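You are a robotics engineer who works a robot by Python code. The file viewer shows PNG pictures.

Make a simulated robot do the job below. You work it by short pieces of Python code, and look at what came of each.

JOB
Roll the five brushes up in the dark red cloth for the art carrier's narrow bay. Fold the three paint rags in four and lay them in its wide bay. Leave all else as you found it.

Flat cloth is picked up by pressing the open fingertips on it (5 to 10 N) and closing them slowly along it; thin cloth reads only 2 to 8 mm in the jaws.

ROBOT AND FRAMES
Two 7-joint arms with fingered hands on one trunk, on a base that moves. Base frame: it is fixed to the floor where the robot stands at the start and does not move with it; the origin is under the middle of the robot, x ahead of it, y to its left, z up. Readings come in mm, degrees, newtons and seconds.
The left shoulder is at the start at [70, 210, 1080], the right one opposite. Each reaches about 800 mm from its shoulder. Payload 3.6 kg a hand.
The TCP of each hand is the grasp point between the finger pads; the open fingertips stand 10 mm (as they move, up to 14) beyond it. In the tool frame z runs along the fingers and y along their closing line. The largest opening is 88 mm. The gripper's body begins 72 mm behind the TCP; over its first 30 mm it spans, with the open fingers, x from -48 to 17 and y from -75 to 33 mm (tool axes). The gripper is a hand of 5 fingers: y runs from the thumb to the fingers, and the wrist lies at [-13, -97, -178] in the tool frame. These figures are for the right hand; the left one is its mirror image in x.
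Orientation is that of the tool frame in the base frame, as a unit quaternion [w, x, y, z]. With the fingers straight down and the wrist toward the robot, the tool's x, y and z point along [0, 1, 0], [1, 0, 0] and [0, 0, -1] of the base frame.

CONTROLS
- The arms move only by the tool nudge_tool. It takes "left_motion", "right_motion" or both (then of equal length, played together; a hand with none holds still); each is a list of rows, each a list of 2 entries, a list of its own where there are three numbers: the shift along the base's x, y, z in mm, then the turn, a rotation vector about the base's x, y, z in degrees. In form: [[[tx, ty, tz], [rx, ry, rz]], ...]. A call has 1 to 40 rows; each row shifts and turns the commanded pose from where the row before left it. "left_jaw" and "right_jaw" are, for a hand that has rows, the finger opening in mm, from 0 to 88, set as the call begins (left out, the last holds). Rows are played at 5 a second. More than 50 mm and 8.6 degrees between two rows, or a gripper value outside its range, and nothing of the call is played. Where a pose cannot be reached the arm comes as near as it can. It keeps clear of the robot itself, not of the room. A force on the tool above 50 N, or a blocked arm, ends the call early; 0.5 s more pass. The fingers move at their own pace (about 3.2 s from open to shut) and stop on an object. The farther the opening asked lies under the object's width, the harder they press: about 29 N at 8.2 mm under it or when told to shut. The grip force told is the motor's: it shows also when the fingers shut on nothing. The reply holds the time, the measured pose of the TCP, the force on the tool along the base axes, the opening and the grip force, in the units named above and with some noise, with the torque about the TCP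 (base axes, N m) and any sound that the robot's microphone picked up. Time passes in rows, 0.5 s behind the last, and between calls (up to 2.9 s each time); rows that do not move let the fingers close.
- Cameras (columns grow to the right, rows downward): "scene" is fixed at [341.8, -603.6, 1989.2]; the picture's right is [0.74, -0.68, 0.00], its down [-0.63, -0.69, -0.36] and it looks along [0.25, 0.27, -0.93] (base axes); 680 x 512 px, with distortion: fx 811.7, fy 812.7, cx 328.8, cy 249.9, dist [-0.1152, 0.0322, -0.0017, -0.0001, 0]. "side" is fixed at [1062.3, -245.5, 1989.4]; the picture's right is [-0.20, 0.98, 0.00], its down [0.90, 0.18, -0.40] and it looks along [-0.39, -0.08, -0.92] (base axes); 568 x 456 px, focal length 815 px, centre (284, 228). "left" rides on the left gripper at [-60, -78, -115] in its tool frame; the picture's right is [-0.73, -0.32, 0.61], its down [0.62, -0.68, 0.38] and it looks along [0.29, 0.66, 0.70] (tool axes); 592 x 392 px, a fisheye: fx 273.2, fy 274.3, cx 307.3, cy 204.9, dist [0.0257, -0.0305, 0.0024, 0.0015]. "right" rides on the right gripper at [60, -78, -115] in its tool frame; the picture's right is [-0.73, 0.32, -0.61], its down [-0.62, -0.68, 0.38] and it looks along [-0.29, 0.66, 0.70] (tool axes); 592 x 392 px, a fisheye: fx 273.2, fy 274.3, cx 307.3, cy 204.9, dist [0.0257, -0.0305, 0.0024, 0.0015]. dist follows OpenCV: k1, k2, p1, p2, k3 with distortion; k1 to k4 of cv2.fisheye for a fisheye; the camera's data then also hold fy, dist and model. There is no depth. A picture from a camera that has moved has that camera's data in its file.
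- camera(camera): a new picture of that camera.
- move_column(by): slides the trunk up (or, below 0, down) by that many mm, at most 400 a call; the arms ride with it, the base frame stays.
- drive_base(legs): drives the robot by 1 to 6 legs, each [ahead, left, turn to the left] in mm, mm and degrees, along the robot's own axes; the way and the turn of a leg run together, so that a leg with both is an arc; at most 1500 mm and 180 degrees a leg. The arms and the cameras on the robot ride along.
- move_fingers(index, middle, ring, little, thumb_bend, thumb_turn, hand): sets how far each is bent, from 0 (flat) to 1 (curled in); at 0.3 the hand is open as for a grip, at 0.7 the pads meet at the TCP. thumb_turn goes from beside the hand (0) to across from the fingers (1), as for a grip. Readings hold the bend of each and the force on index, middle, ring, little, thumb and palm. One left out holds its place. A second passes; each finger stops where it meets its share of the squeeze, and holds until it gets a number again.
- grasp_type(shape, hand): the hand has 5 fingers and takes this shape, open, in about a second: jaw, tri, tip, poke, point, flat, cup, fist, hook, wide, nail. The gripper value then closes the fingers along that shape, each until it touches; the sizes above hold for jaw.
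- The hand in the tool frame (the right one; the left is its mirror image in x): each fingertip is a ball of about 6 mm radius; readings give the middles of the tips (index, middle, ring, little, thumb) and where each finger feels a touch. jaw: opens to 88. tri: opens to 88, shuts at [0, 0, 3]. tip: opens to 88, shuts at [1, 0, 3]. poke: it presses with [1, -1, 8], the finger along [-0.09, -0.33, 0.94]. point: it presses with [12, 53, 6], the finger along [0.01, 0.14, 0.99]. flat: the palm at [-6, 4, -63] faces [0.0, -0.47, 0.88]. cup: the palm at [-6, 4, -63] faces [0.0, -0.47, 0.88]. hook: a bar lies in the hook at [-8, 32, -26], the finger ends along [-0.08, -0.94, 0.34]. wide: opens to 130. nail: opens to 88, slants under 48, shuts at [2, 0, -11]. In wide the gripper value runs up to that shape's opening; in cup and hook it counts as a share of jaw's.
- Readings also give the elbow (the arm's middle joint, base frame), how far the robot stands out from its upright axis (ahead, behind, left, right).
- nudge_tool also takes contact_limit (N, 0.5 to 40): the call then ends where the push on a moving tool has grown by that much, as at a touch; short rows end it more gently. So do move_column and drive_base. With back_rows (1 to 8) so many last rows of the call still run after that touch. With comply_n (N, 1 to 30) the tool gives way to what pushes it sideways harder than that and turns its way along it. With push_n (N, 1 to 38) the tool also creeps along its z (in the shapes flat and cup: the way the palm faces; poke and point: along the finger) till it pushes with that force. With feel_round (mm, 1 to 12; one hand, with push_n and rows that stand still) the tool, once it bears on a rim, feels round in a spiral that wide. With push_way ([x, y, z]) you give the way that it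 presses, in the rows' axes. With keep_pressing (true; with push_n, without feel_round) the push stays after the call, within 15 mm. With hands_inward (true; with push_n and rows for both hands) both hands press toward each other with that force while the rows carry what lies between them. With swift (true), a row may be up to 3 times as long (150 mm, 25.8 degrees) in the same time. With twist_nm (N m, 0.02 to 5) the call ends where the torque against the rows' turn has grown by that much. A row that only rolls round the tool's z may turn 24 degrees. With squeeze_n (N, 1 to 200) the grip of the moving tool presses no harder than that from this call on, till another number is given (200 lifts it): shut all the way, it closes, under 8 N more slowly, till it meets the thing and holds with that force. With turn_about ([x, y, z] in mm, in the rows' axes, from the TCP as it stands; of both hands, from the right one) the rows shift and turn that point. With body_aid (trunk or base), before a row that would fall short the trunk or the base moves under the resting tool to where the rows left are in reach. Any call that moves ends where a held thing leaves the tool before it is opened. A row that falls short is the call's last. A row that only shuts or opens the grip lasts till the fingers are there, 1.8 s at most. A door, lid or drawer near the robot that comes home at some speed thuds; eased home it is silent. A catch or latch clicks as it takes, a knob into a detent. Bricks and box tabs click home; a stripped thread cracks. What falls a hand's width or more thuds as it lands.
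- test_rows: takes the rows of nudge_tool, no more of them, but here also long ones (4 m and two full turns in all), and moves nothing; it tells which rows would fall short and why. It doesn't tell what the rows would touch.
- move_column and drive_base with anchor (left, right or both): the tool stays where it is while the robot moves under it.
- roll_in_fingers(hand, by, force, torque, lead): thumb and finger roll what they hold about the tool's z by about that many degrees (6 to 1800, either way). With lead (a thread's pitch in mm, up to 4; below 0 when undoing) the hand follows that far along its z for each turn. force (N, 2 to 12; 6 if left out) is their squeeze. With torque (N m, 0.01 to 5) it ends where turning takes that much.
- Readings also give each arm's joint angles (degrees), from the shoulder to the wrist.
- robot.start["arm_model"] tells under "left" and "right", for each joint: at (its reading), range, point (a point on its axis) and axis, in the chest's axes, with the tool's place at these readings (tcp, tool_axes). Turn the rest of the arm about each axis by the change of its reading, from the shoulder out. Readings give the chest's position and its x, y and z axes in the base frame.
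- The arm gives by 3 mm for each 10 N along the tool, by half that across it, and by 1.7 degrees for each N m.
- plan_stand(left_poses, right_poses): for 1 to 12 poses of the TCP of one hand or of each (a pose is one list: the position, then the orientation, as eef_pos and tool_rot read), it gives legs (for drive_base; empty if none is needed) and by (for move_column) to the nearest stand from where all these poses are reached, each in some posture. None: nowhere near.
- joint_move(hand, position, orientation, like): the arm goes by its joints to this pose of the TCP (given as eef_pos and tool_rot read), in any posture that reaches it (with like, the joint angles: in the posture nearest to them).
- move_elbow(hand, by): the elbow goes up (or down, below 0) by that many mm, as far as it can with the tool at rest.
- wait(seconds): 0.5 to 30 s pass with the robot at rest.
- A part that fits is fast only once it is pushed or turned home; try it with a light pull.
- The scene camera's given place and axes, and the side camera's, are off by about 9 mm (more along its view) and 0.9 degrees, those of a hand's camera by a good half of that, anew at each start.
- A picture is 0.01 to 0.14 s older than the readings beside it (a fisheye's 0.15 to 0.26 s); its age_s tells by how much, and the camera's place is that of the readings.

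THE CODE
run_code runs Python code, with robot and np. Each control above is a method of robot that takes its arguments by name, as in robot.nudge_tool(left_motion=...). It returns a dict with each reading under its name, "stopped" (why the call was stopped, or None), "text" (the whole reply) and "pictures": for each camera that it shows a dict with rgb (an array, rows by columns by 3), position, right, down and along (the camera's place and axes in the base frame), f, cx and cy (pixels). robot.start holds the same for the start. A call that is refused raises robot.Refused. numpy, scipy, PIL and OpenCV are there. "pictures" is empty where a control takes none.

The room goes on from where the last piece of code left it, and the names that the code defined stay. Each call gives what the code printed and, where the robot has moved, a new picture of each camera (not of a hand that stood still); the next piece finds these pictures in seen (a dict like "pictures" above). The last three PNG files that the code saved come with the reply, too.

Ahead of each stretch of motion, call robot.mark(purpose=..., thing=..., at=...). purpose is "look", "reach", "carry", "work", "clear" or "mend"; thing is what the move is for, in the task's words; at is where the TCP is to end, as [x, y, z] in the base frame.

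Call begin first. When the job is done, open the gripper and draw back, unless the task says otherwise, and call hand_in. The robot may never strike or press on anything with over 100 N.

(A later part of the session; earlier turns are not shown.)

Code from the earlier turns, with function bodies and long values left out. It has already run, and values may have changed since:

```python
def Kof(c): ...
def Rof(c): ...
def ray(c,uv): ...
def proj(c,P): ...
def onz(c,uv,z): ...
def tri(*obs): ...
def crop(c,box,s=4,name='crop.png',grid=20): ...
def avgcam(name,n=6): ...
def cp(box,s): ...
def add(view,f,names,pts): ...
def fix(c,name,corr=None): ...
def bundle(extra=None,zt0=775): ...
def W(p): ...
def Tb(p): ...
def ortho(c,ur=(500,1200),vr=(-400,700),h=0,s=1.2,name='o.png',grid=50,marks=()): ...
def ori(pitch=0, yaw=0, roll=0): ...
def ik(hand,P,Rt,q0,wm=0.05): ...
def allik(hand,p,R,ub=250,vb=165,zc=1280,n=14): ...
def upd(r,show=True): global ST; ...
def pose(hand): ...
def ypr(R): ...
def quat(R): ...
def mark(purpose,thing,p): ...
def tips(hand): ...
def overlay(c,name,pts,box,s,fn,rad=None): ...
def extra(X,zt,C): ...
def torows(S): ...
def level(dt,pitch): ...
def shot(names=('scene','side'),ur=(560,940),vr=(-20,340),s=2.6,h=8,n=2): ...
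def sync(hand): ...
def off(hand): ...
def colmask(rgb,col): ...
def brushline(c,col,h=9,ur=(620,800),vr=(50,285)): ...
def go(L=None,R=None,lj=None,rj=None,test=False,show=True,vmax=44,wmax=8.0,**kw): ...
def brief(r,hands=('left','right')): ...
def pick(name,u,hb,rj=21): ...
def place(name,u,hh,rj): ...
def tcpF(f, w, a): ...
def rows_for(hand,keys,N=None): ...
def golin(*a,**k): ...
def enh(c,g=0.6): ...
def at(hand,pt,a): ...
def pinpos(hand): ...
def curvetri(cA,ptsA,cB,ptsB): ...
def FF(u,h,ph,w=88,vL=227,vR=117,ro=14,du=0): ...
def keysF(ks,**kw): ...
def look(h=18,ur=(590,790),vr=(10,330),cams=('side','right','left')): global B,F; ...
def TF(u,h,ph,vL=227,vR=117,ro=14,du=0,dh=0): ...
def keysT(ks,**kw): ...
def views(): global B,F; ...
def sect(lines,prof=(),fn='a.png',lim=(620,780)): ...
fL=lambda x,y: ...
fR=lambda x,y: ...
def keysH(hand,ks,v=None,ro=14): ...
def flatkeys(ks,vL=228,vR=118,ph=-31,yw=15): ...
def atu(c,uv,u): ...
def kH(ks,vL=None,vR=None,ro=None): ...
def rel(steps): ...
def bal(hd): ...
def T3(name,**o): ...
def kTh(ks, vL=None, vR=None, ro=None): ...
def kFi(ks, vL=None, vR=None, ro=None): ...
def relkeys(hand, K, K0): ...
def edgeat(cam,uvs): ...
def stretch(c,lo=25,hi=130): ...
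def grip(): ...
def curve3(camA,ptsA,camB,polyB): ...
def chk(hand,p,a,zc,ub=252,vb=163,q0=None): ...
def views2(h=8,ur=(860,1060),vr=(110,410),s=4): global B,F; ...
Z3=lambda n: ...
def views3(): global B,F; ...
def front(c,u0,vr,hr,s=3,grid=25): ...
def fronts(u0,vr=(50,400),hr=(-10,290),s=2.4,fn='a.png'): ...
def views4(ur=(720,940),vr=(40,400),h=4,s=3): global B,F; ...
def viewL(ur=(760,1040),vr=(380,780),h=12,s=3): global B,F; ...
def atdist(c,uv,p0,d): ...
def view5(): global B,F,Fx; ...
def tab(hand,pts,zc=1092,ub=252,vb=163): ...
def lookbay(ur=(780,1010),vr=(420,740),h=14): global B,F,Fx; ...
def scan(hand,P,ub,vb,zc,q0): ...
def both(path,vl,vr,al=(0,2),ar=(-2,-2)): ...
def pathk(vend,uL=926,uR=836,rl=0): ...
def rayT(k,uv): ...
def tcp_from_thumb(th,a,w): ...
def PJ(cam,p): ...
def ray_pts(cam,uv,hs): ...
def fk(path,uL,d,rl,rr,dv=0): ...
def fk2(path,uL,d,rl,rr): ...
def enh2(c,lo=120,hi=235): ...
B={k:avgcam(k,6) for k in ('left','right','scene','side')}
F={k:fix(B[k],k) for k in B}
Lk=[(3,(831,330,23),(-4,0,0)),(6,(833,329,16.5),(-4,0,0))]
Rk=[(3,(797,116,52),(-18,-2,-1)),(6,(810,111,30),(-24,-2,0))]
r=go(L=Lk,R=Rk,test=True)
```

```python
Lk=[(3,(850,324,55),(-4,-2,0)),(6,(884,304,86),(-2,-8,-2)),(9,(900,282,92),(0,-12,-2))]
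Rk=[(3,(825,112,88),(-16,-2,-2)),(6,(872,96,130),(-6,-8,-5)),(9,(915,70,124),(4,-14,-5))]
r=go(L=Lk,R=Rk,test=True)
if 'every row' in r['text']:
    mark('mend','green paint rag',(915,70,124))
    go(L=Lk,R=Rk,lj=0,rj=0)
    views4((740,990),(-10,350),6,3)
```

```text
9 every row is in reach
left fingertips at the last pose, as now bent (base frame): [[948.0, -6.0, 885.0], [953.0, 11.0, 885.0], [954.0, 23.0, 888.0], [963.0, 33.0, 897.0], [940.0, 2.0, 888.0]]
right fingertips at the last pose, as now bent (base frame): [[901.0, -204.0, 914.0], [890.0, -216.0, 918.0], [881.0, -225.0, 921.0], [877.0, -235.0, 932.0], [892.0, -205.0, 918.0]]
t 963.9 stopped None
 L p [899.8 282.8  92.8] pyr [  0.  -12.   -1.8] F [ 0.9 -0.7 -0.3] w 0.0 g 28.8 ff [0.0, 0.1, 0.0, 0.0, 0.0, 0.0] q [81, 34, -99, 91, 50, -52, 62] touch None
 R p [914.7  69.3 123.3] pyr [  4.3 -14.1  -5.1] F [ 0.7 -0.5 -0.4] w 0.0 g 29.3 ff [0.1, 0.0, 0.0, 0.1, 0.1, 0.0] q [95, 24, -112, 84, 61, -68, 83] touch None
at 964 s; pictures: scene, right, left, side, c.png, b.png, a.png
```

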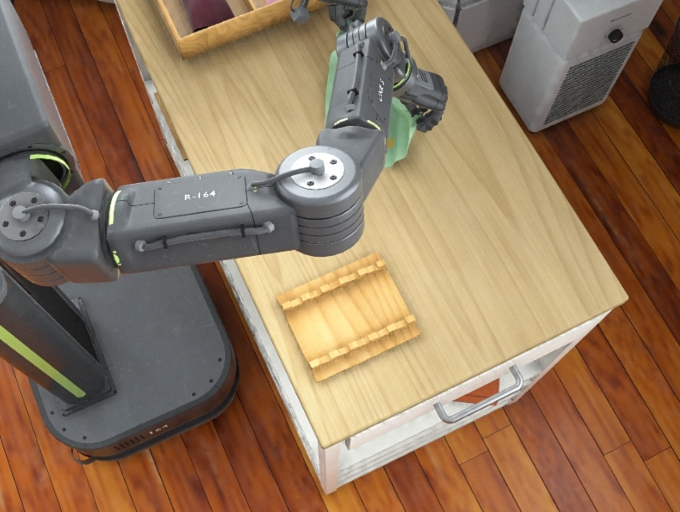

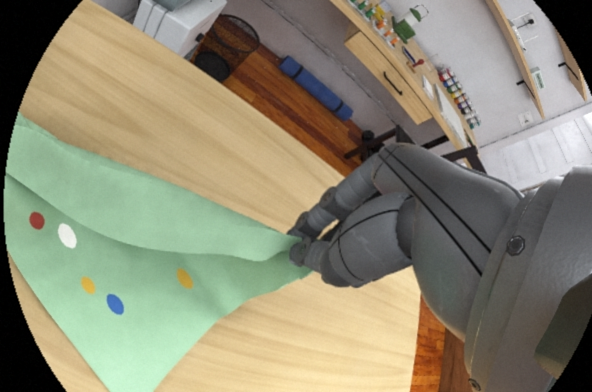

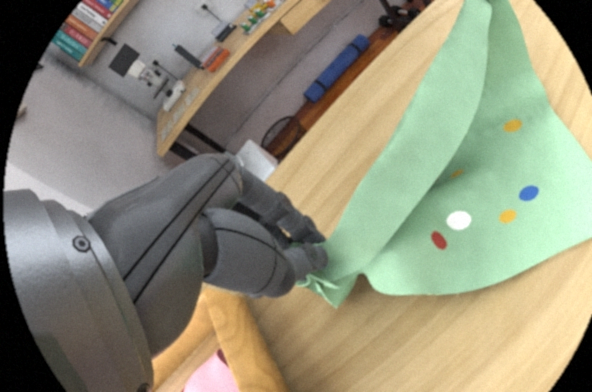

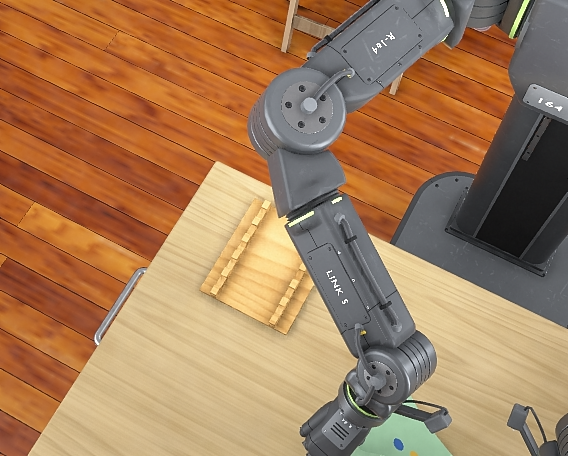

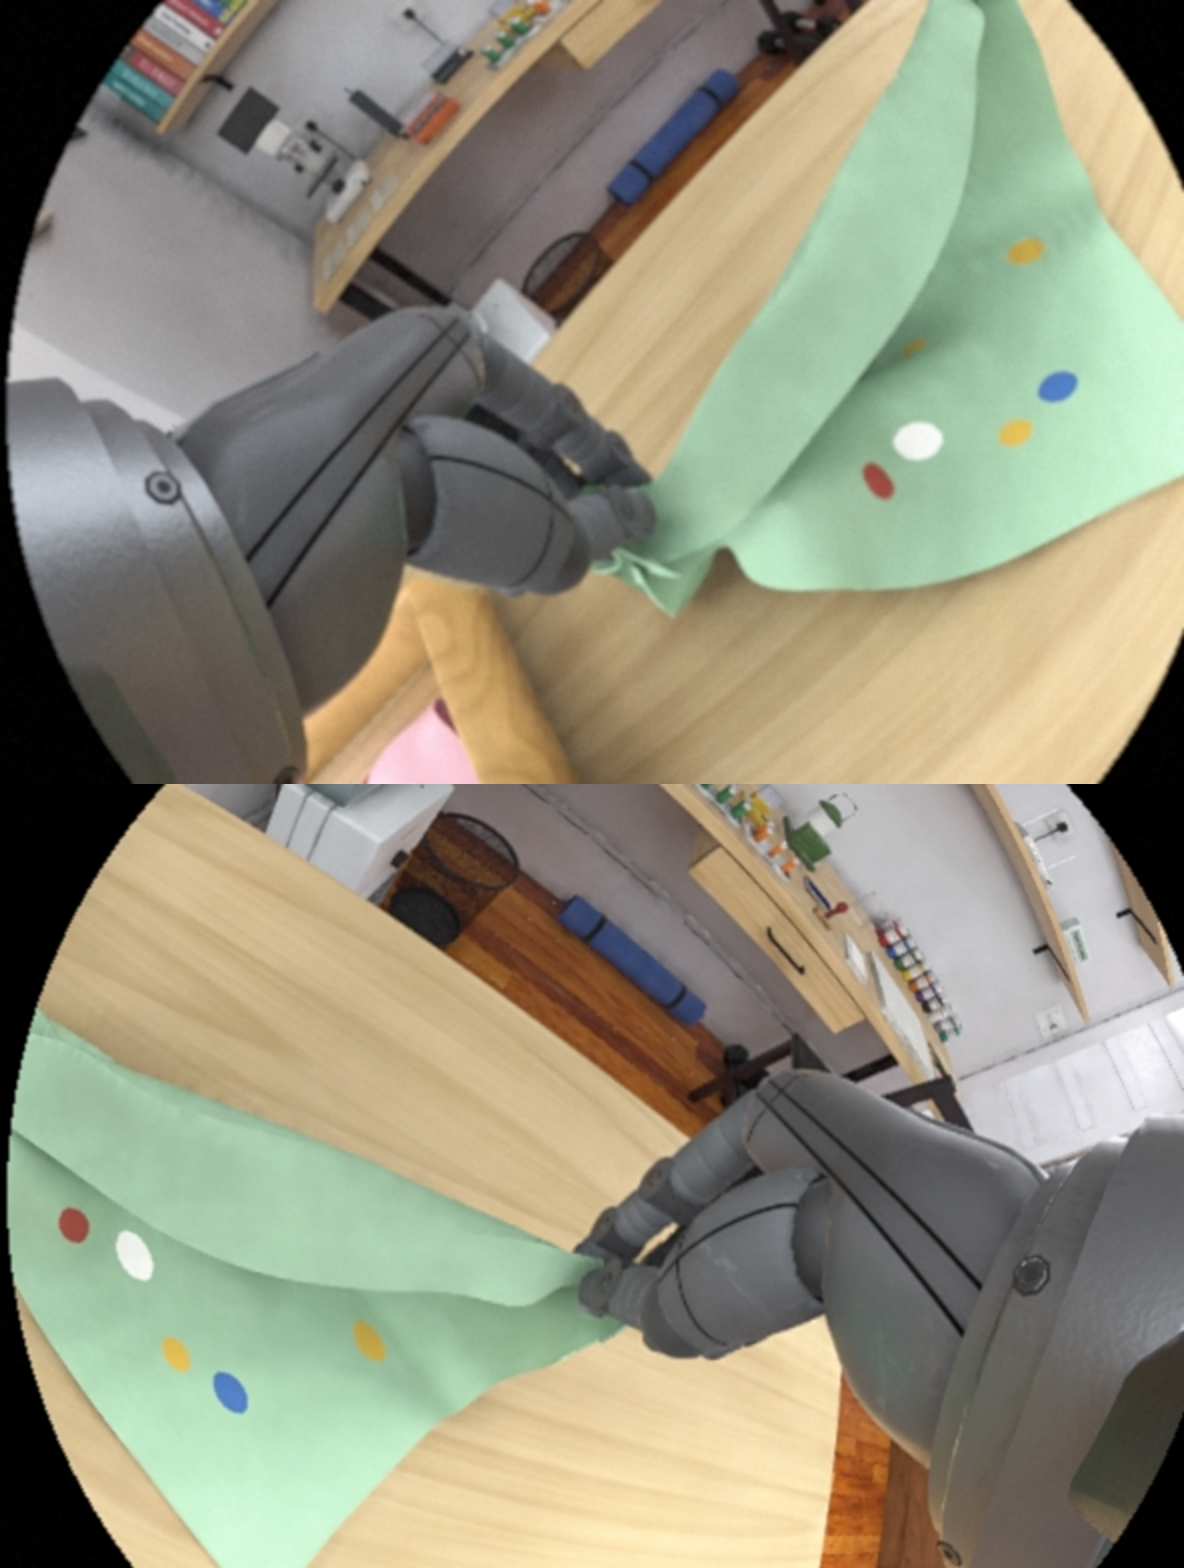

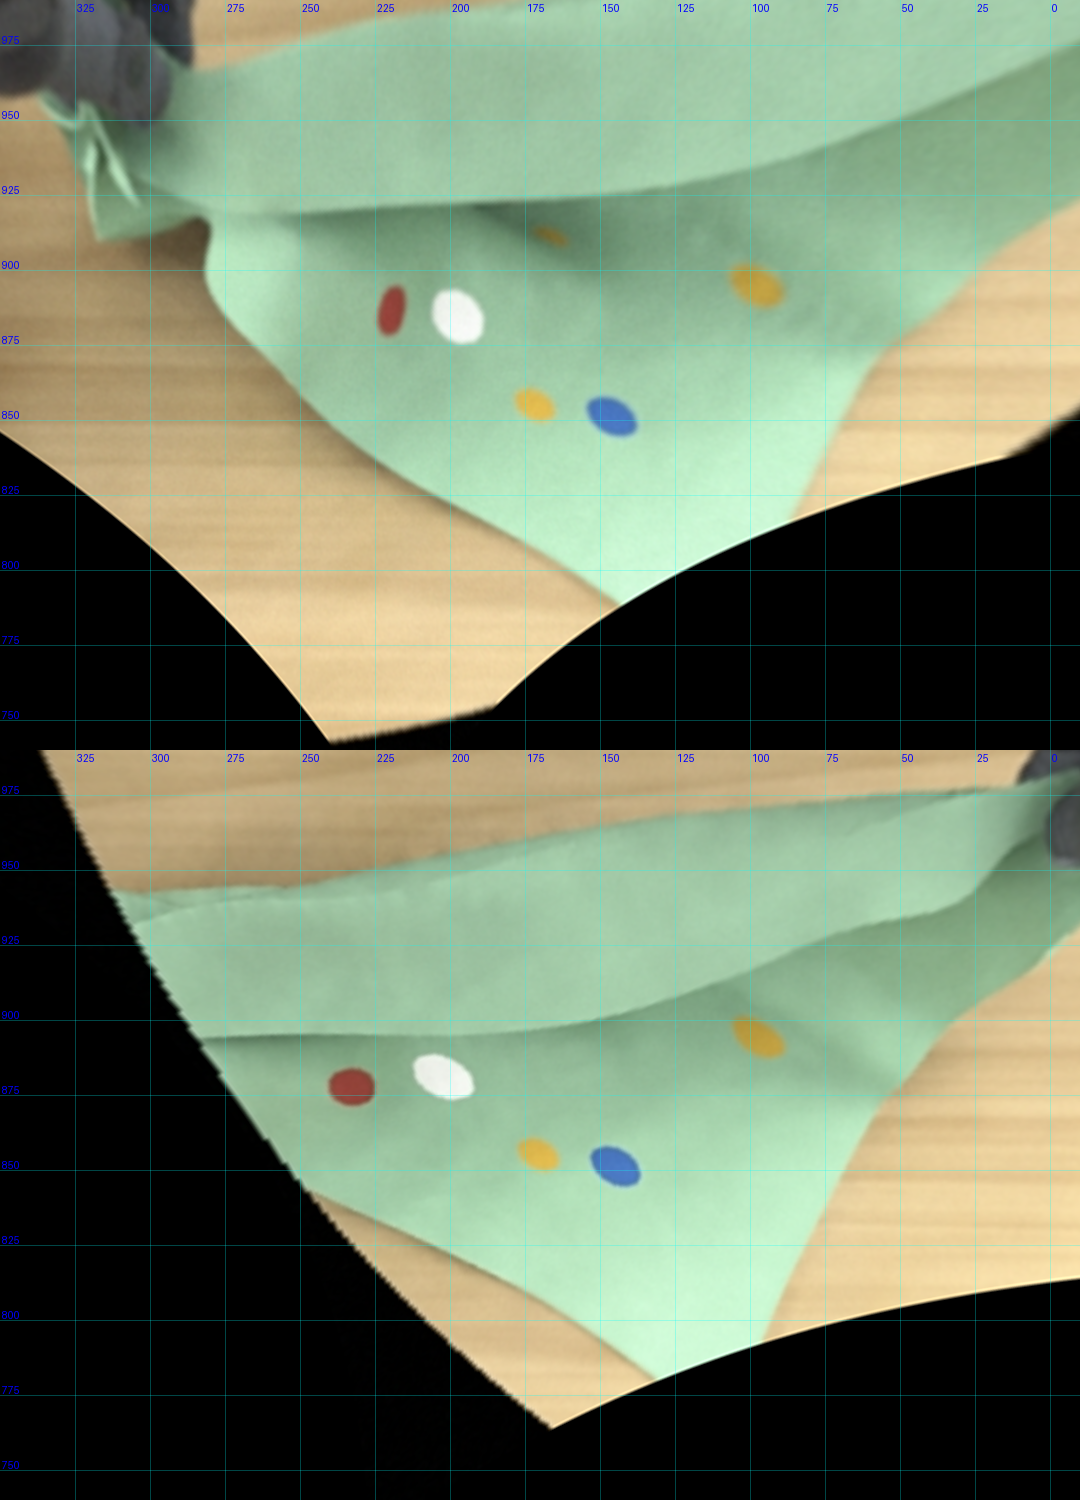

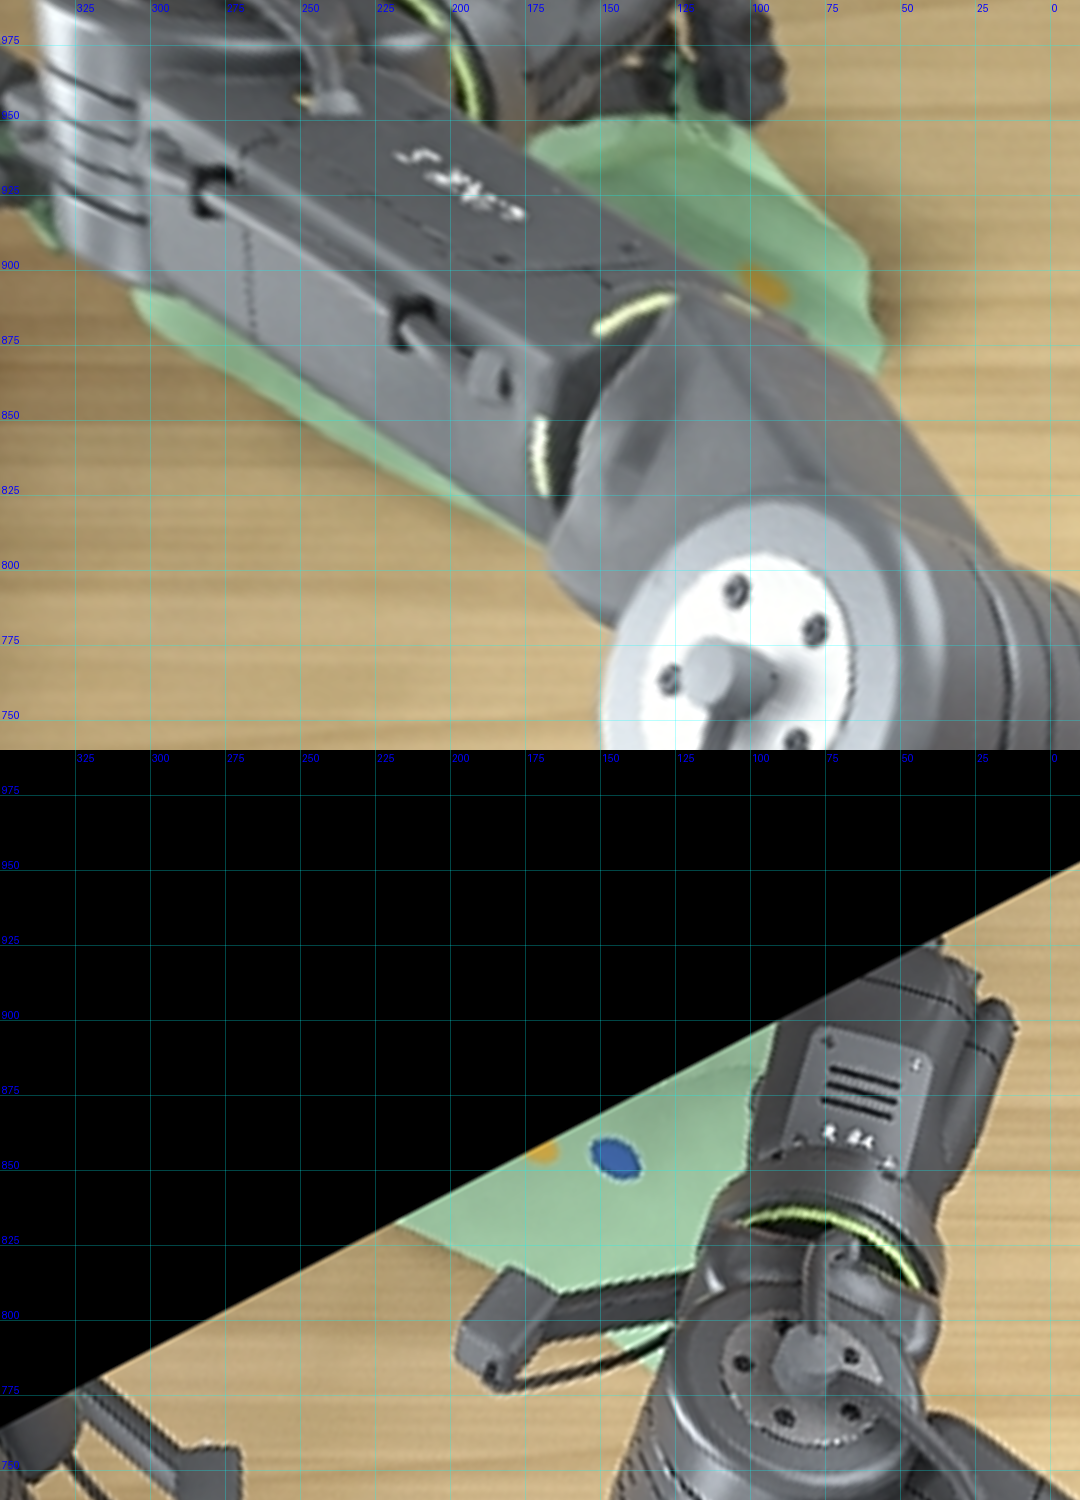

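```python
Lk=[(2,(905,275,92),(0,-13,-1)),(5,(910,268,92),(2,-14,0))]
Rk=[(2,(936,62,110),(8,-16,-3)),(5,(952,55,82),(14,-18,0))]
r=go(L=Lk,R=Rk,test=True)
if 'every row' in r['text']:
    mark('mend','green paint rag',(952,55,82))
    go(L=Lk,R=Rk,lj=0,rj=0)
    views4((740,990),(-10,350),6,3)
```

```text
5 every row is in reach
left fingertips at the last pose, as now bent (base frame): [[955.0, -25.0, 883.0], [953.0, -6.0, 888.0], [959.0, 7.0, 889.0], [968.0, 17.0, 899.0], [947.0, -17.0, 888.0]]
right fingertips at the last pose, as now bent (base frame): [[932.0, -229.0, 871.0], [919.0, -241.0, 875.0], [910.0, -249.0, 877.0], [906.0, -261.0, 887.0], [924.0, -230.0, 876.0]]
t 965.6 stopped None
 L p [910.7 269.1  92.3] pyr [  2.2 -14.1   0.1] F [-0.2 -0.2  0.5] w 0.0 g 28.7 ff [0.1, 0.1, 0.1, 0.1, 0.0, 0.0] q [82, 30, -100, 85, 55, -53, 56] touch None
 R p [951.5  54.3  81.3] pyr [ 14.2 -18.    0.1] F [0.4 0.2 0. ] w 0.0 g 28.6 ff [0.1, 0.1, 0.0, 0.0, 0.0, 0.1] q [86, 20, -107, 60, 74, -62, 67] touch None
at 966 s; pictures: scene, right, left, side, c.png, b.png, a.png
```

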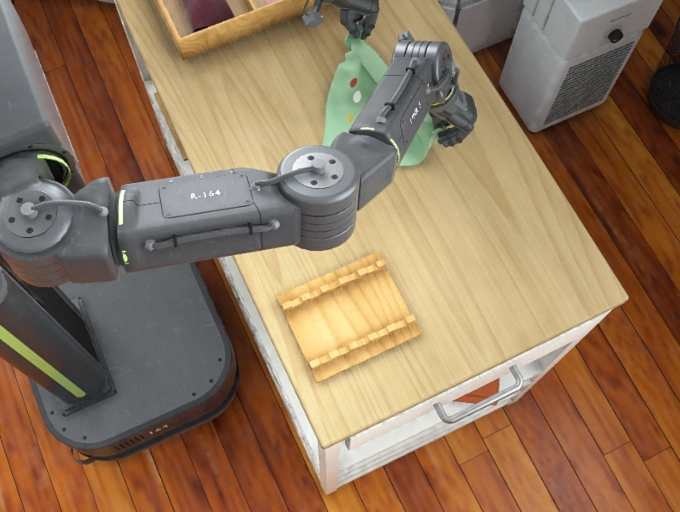

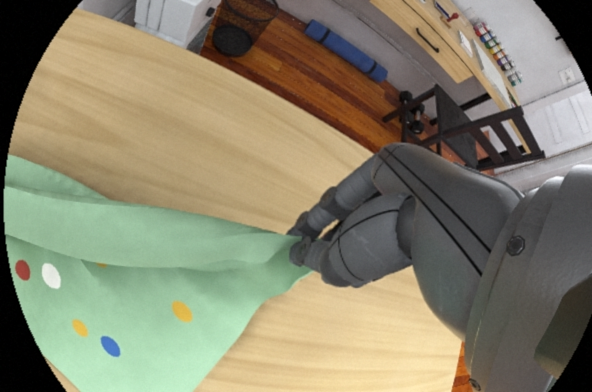

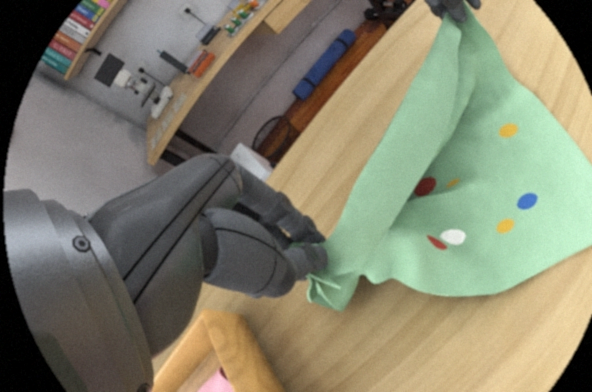

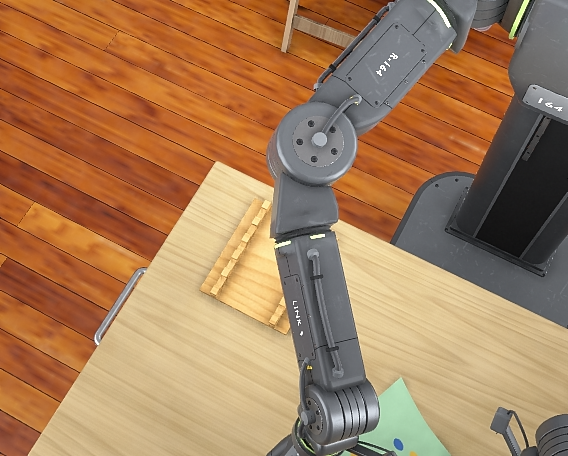

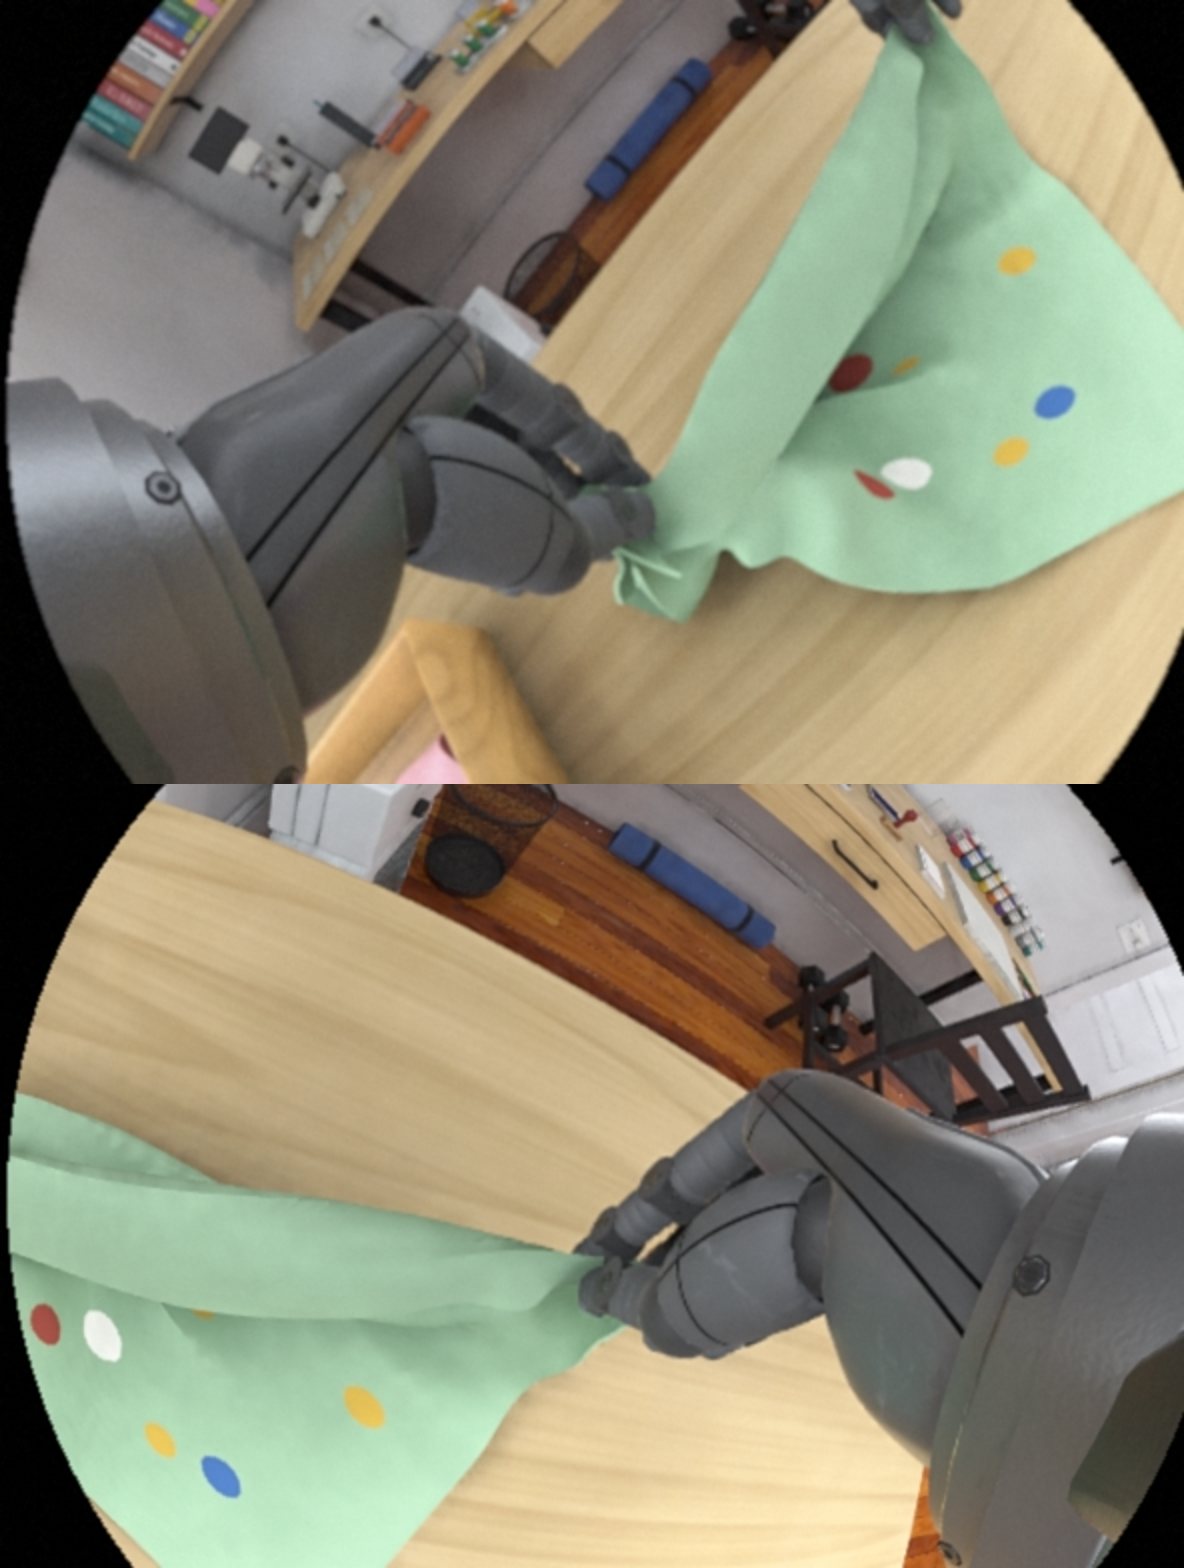

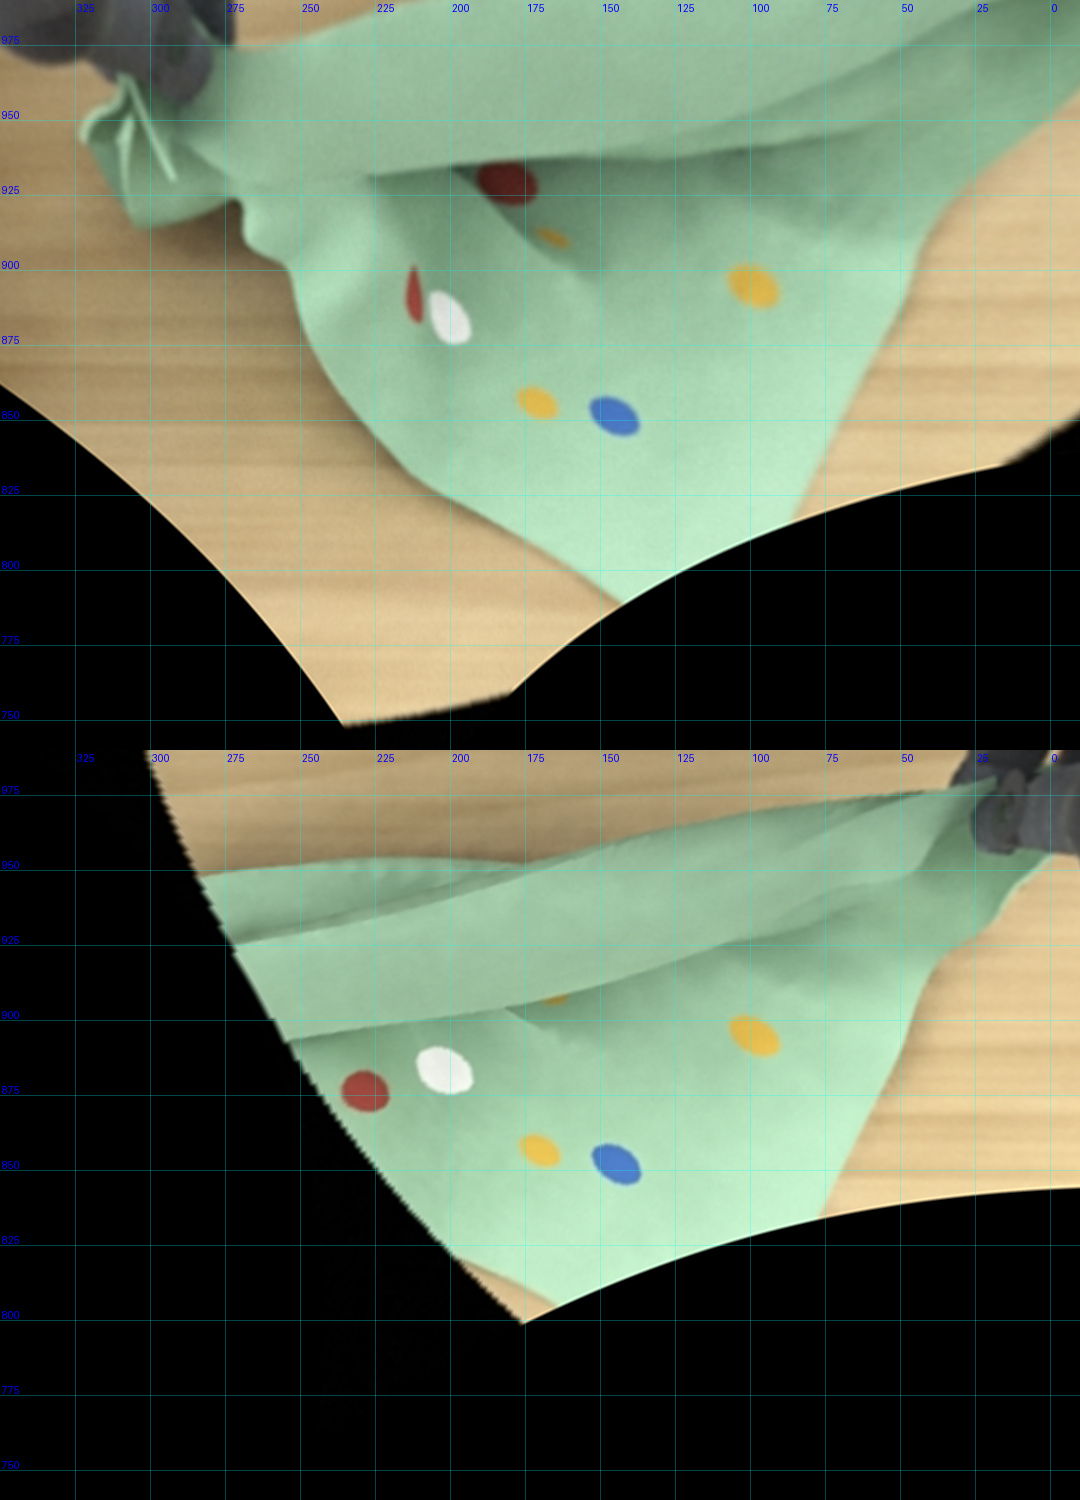

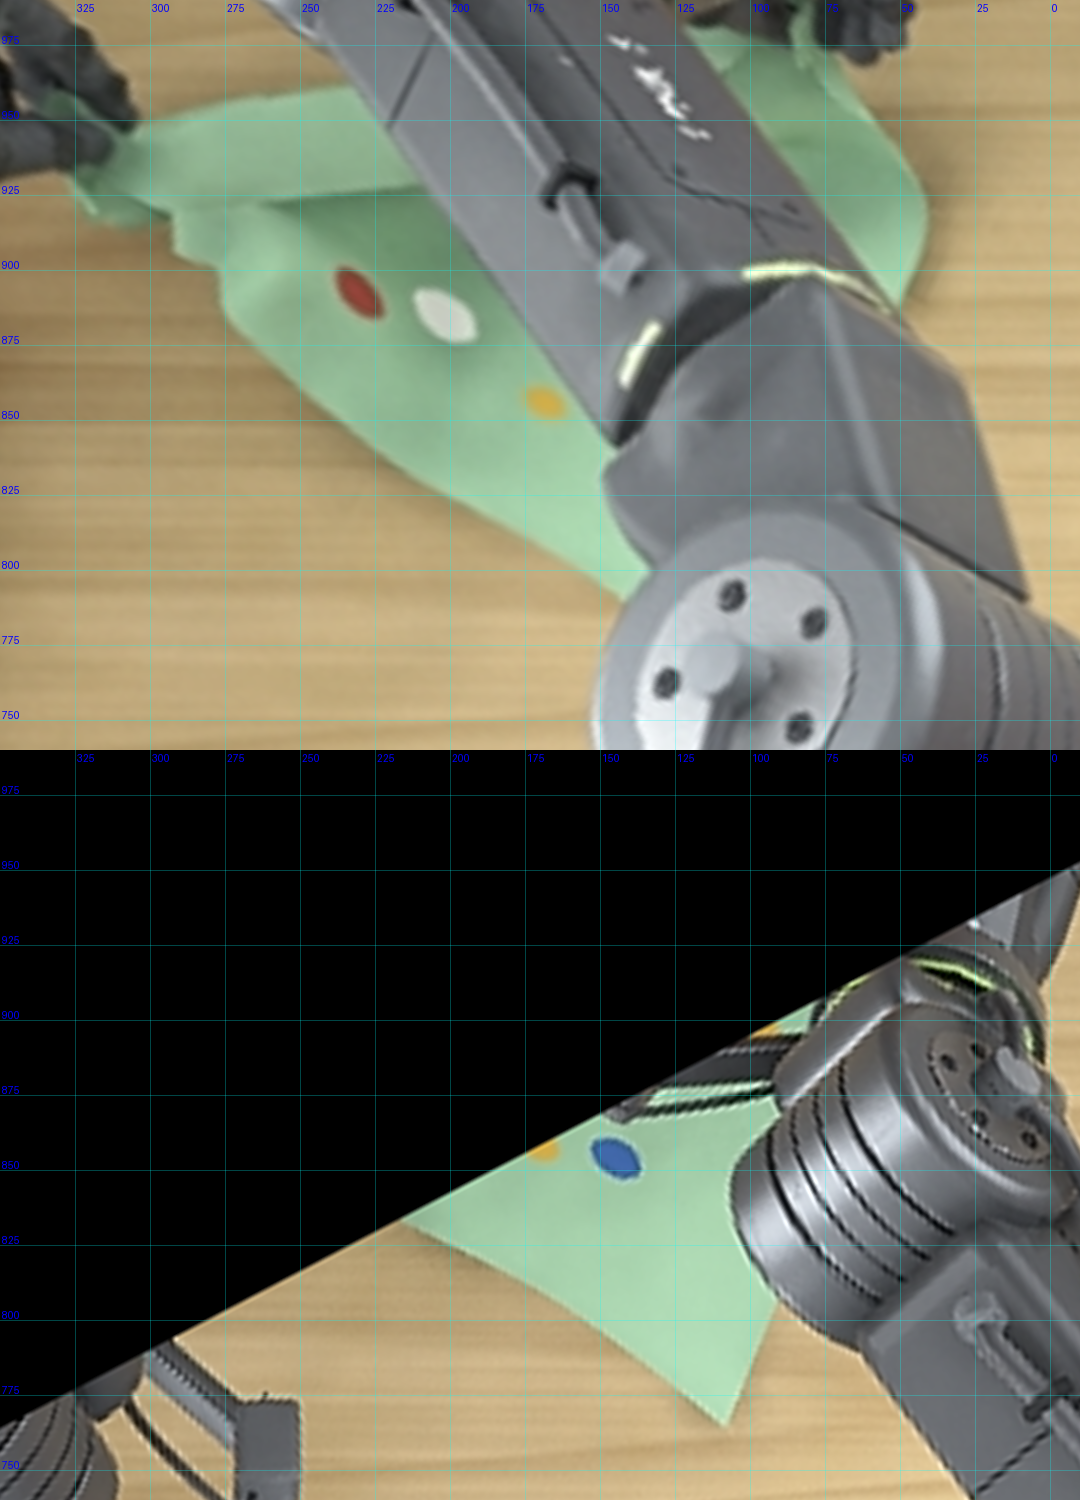

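```python
Lk=[(3,(895,295,82),(0,-9,0)),(6,(866,316,58),(-3,-4,0)),(9,(846,328,37),(-4,0,0))]
Rk=[(3,(946,84,84),(10,-8,0)),(6,(926,110,84),(2,0,-1)),(9,(894,121,83),(-4,2,-3))]
r=go(L=Lk,R=Rk,test=True)
if 'every row' in r['text']:
    mark('work','green paint rag',(846,328,37))
    go(L=Lk,R=Rk,lj=0,rj=0)
    views4((740,990),(30,390),6,3)
```

```text
9 every row is in reach
left fingertips at the last pose, as now bent (base frame): [[915.0, 53.0, 829.0], [908.0, 71.0, 832.0], [911.0, 85.0, 833.0], [916.0, 97.0, 843.0], [905.0, 59.0, 833.0]]
right fingertips at the last pose, as now bent (base frame): [[897.0, -147.0, 873.0], [888.0, -162.0, 877.0], [882.0, -173.0, 879.0], [879.0, -184.0, 890.0], [888.0, -151.0, 877.0]]
t 968.2 stopped None
 L p [845.9 329.5  37.1] pyr [-3.7 -0.  -0. ] F [ 0.8 -0.5  1.6] w 0.0 g 28.8 ff [0.0, 0.0, 0.0, 0.1, 0.0, 0.1] q [72, 42, -102, 104, 27, -60, 86] touch None
 R p [894.  120.6  81.7] pyr [-3.7  1.9 -3.1] F [ 1.3 -0.7 -0.9] w 0.0 g 29.2 ff [0.0, 0.0, 0.0, 0.0, 0.1, 0.0] q [89, 24, -114, 92, 42, -59, 88] touch None
at 968 s; pictures: scene, right, left, side, c.png, b.png, a.png
```

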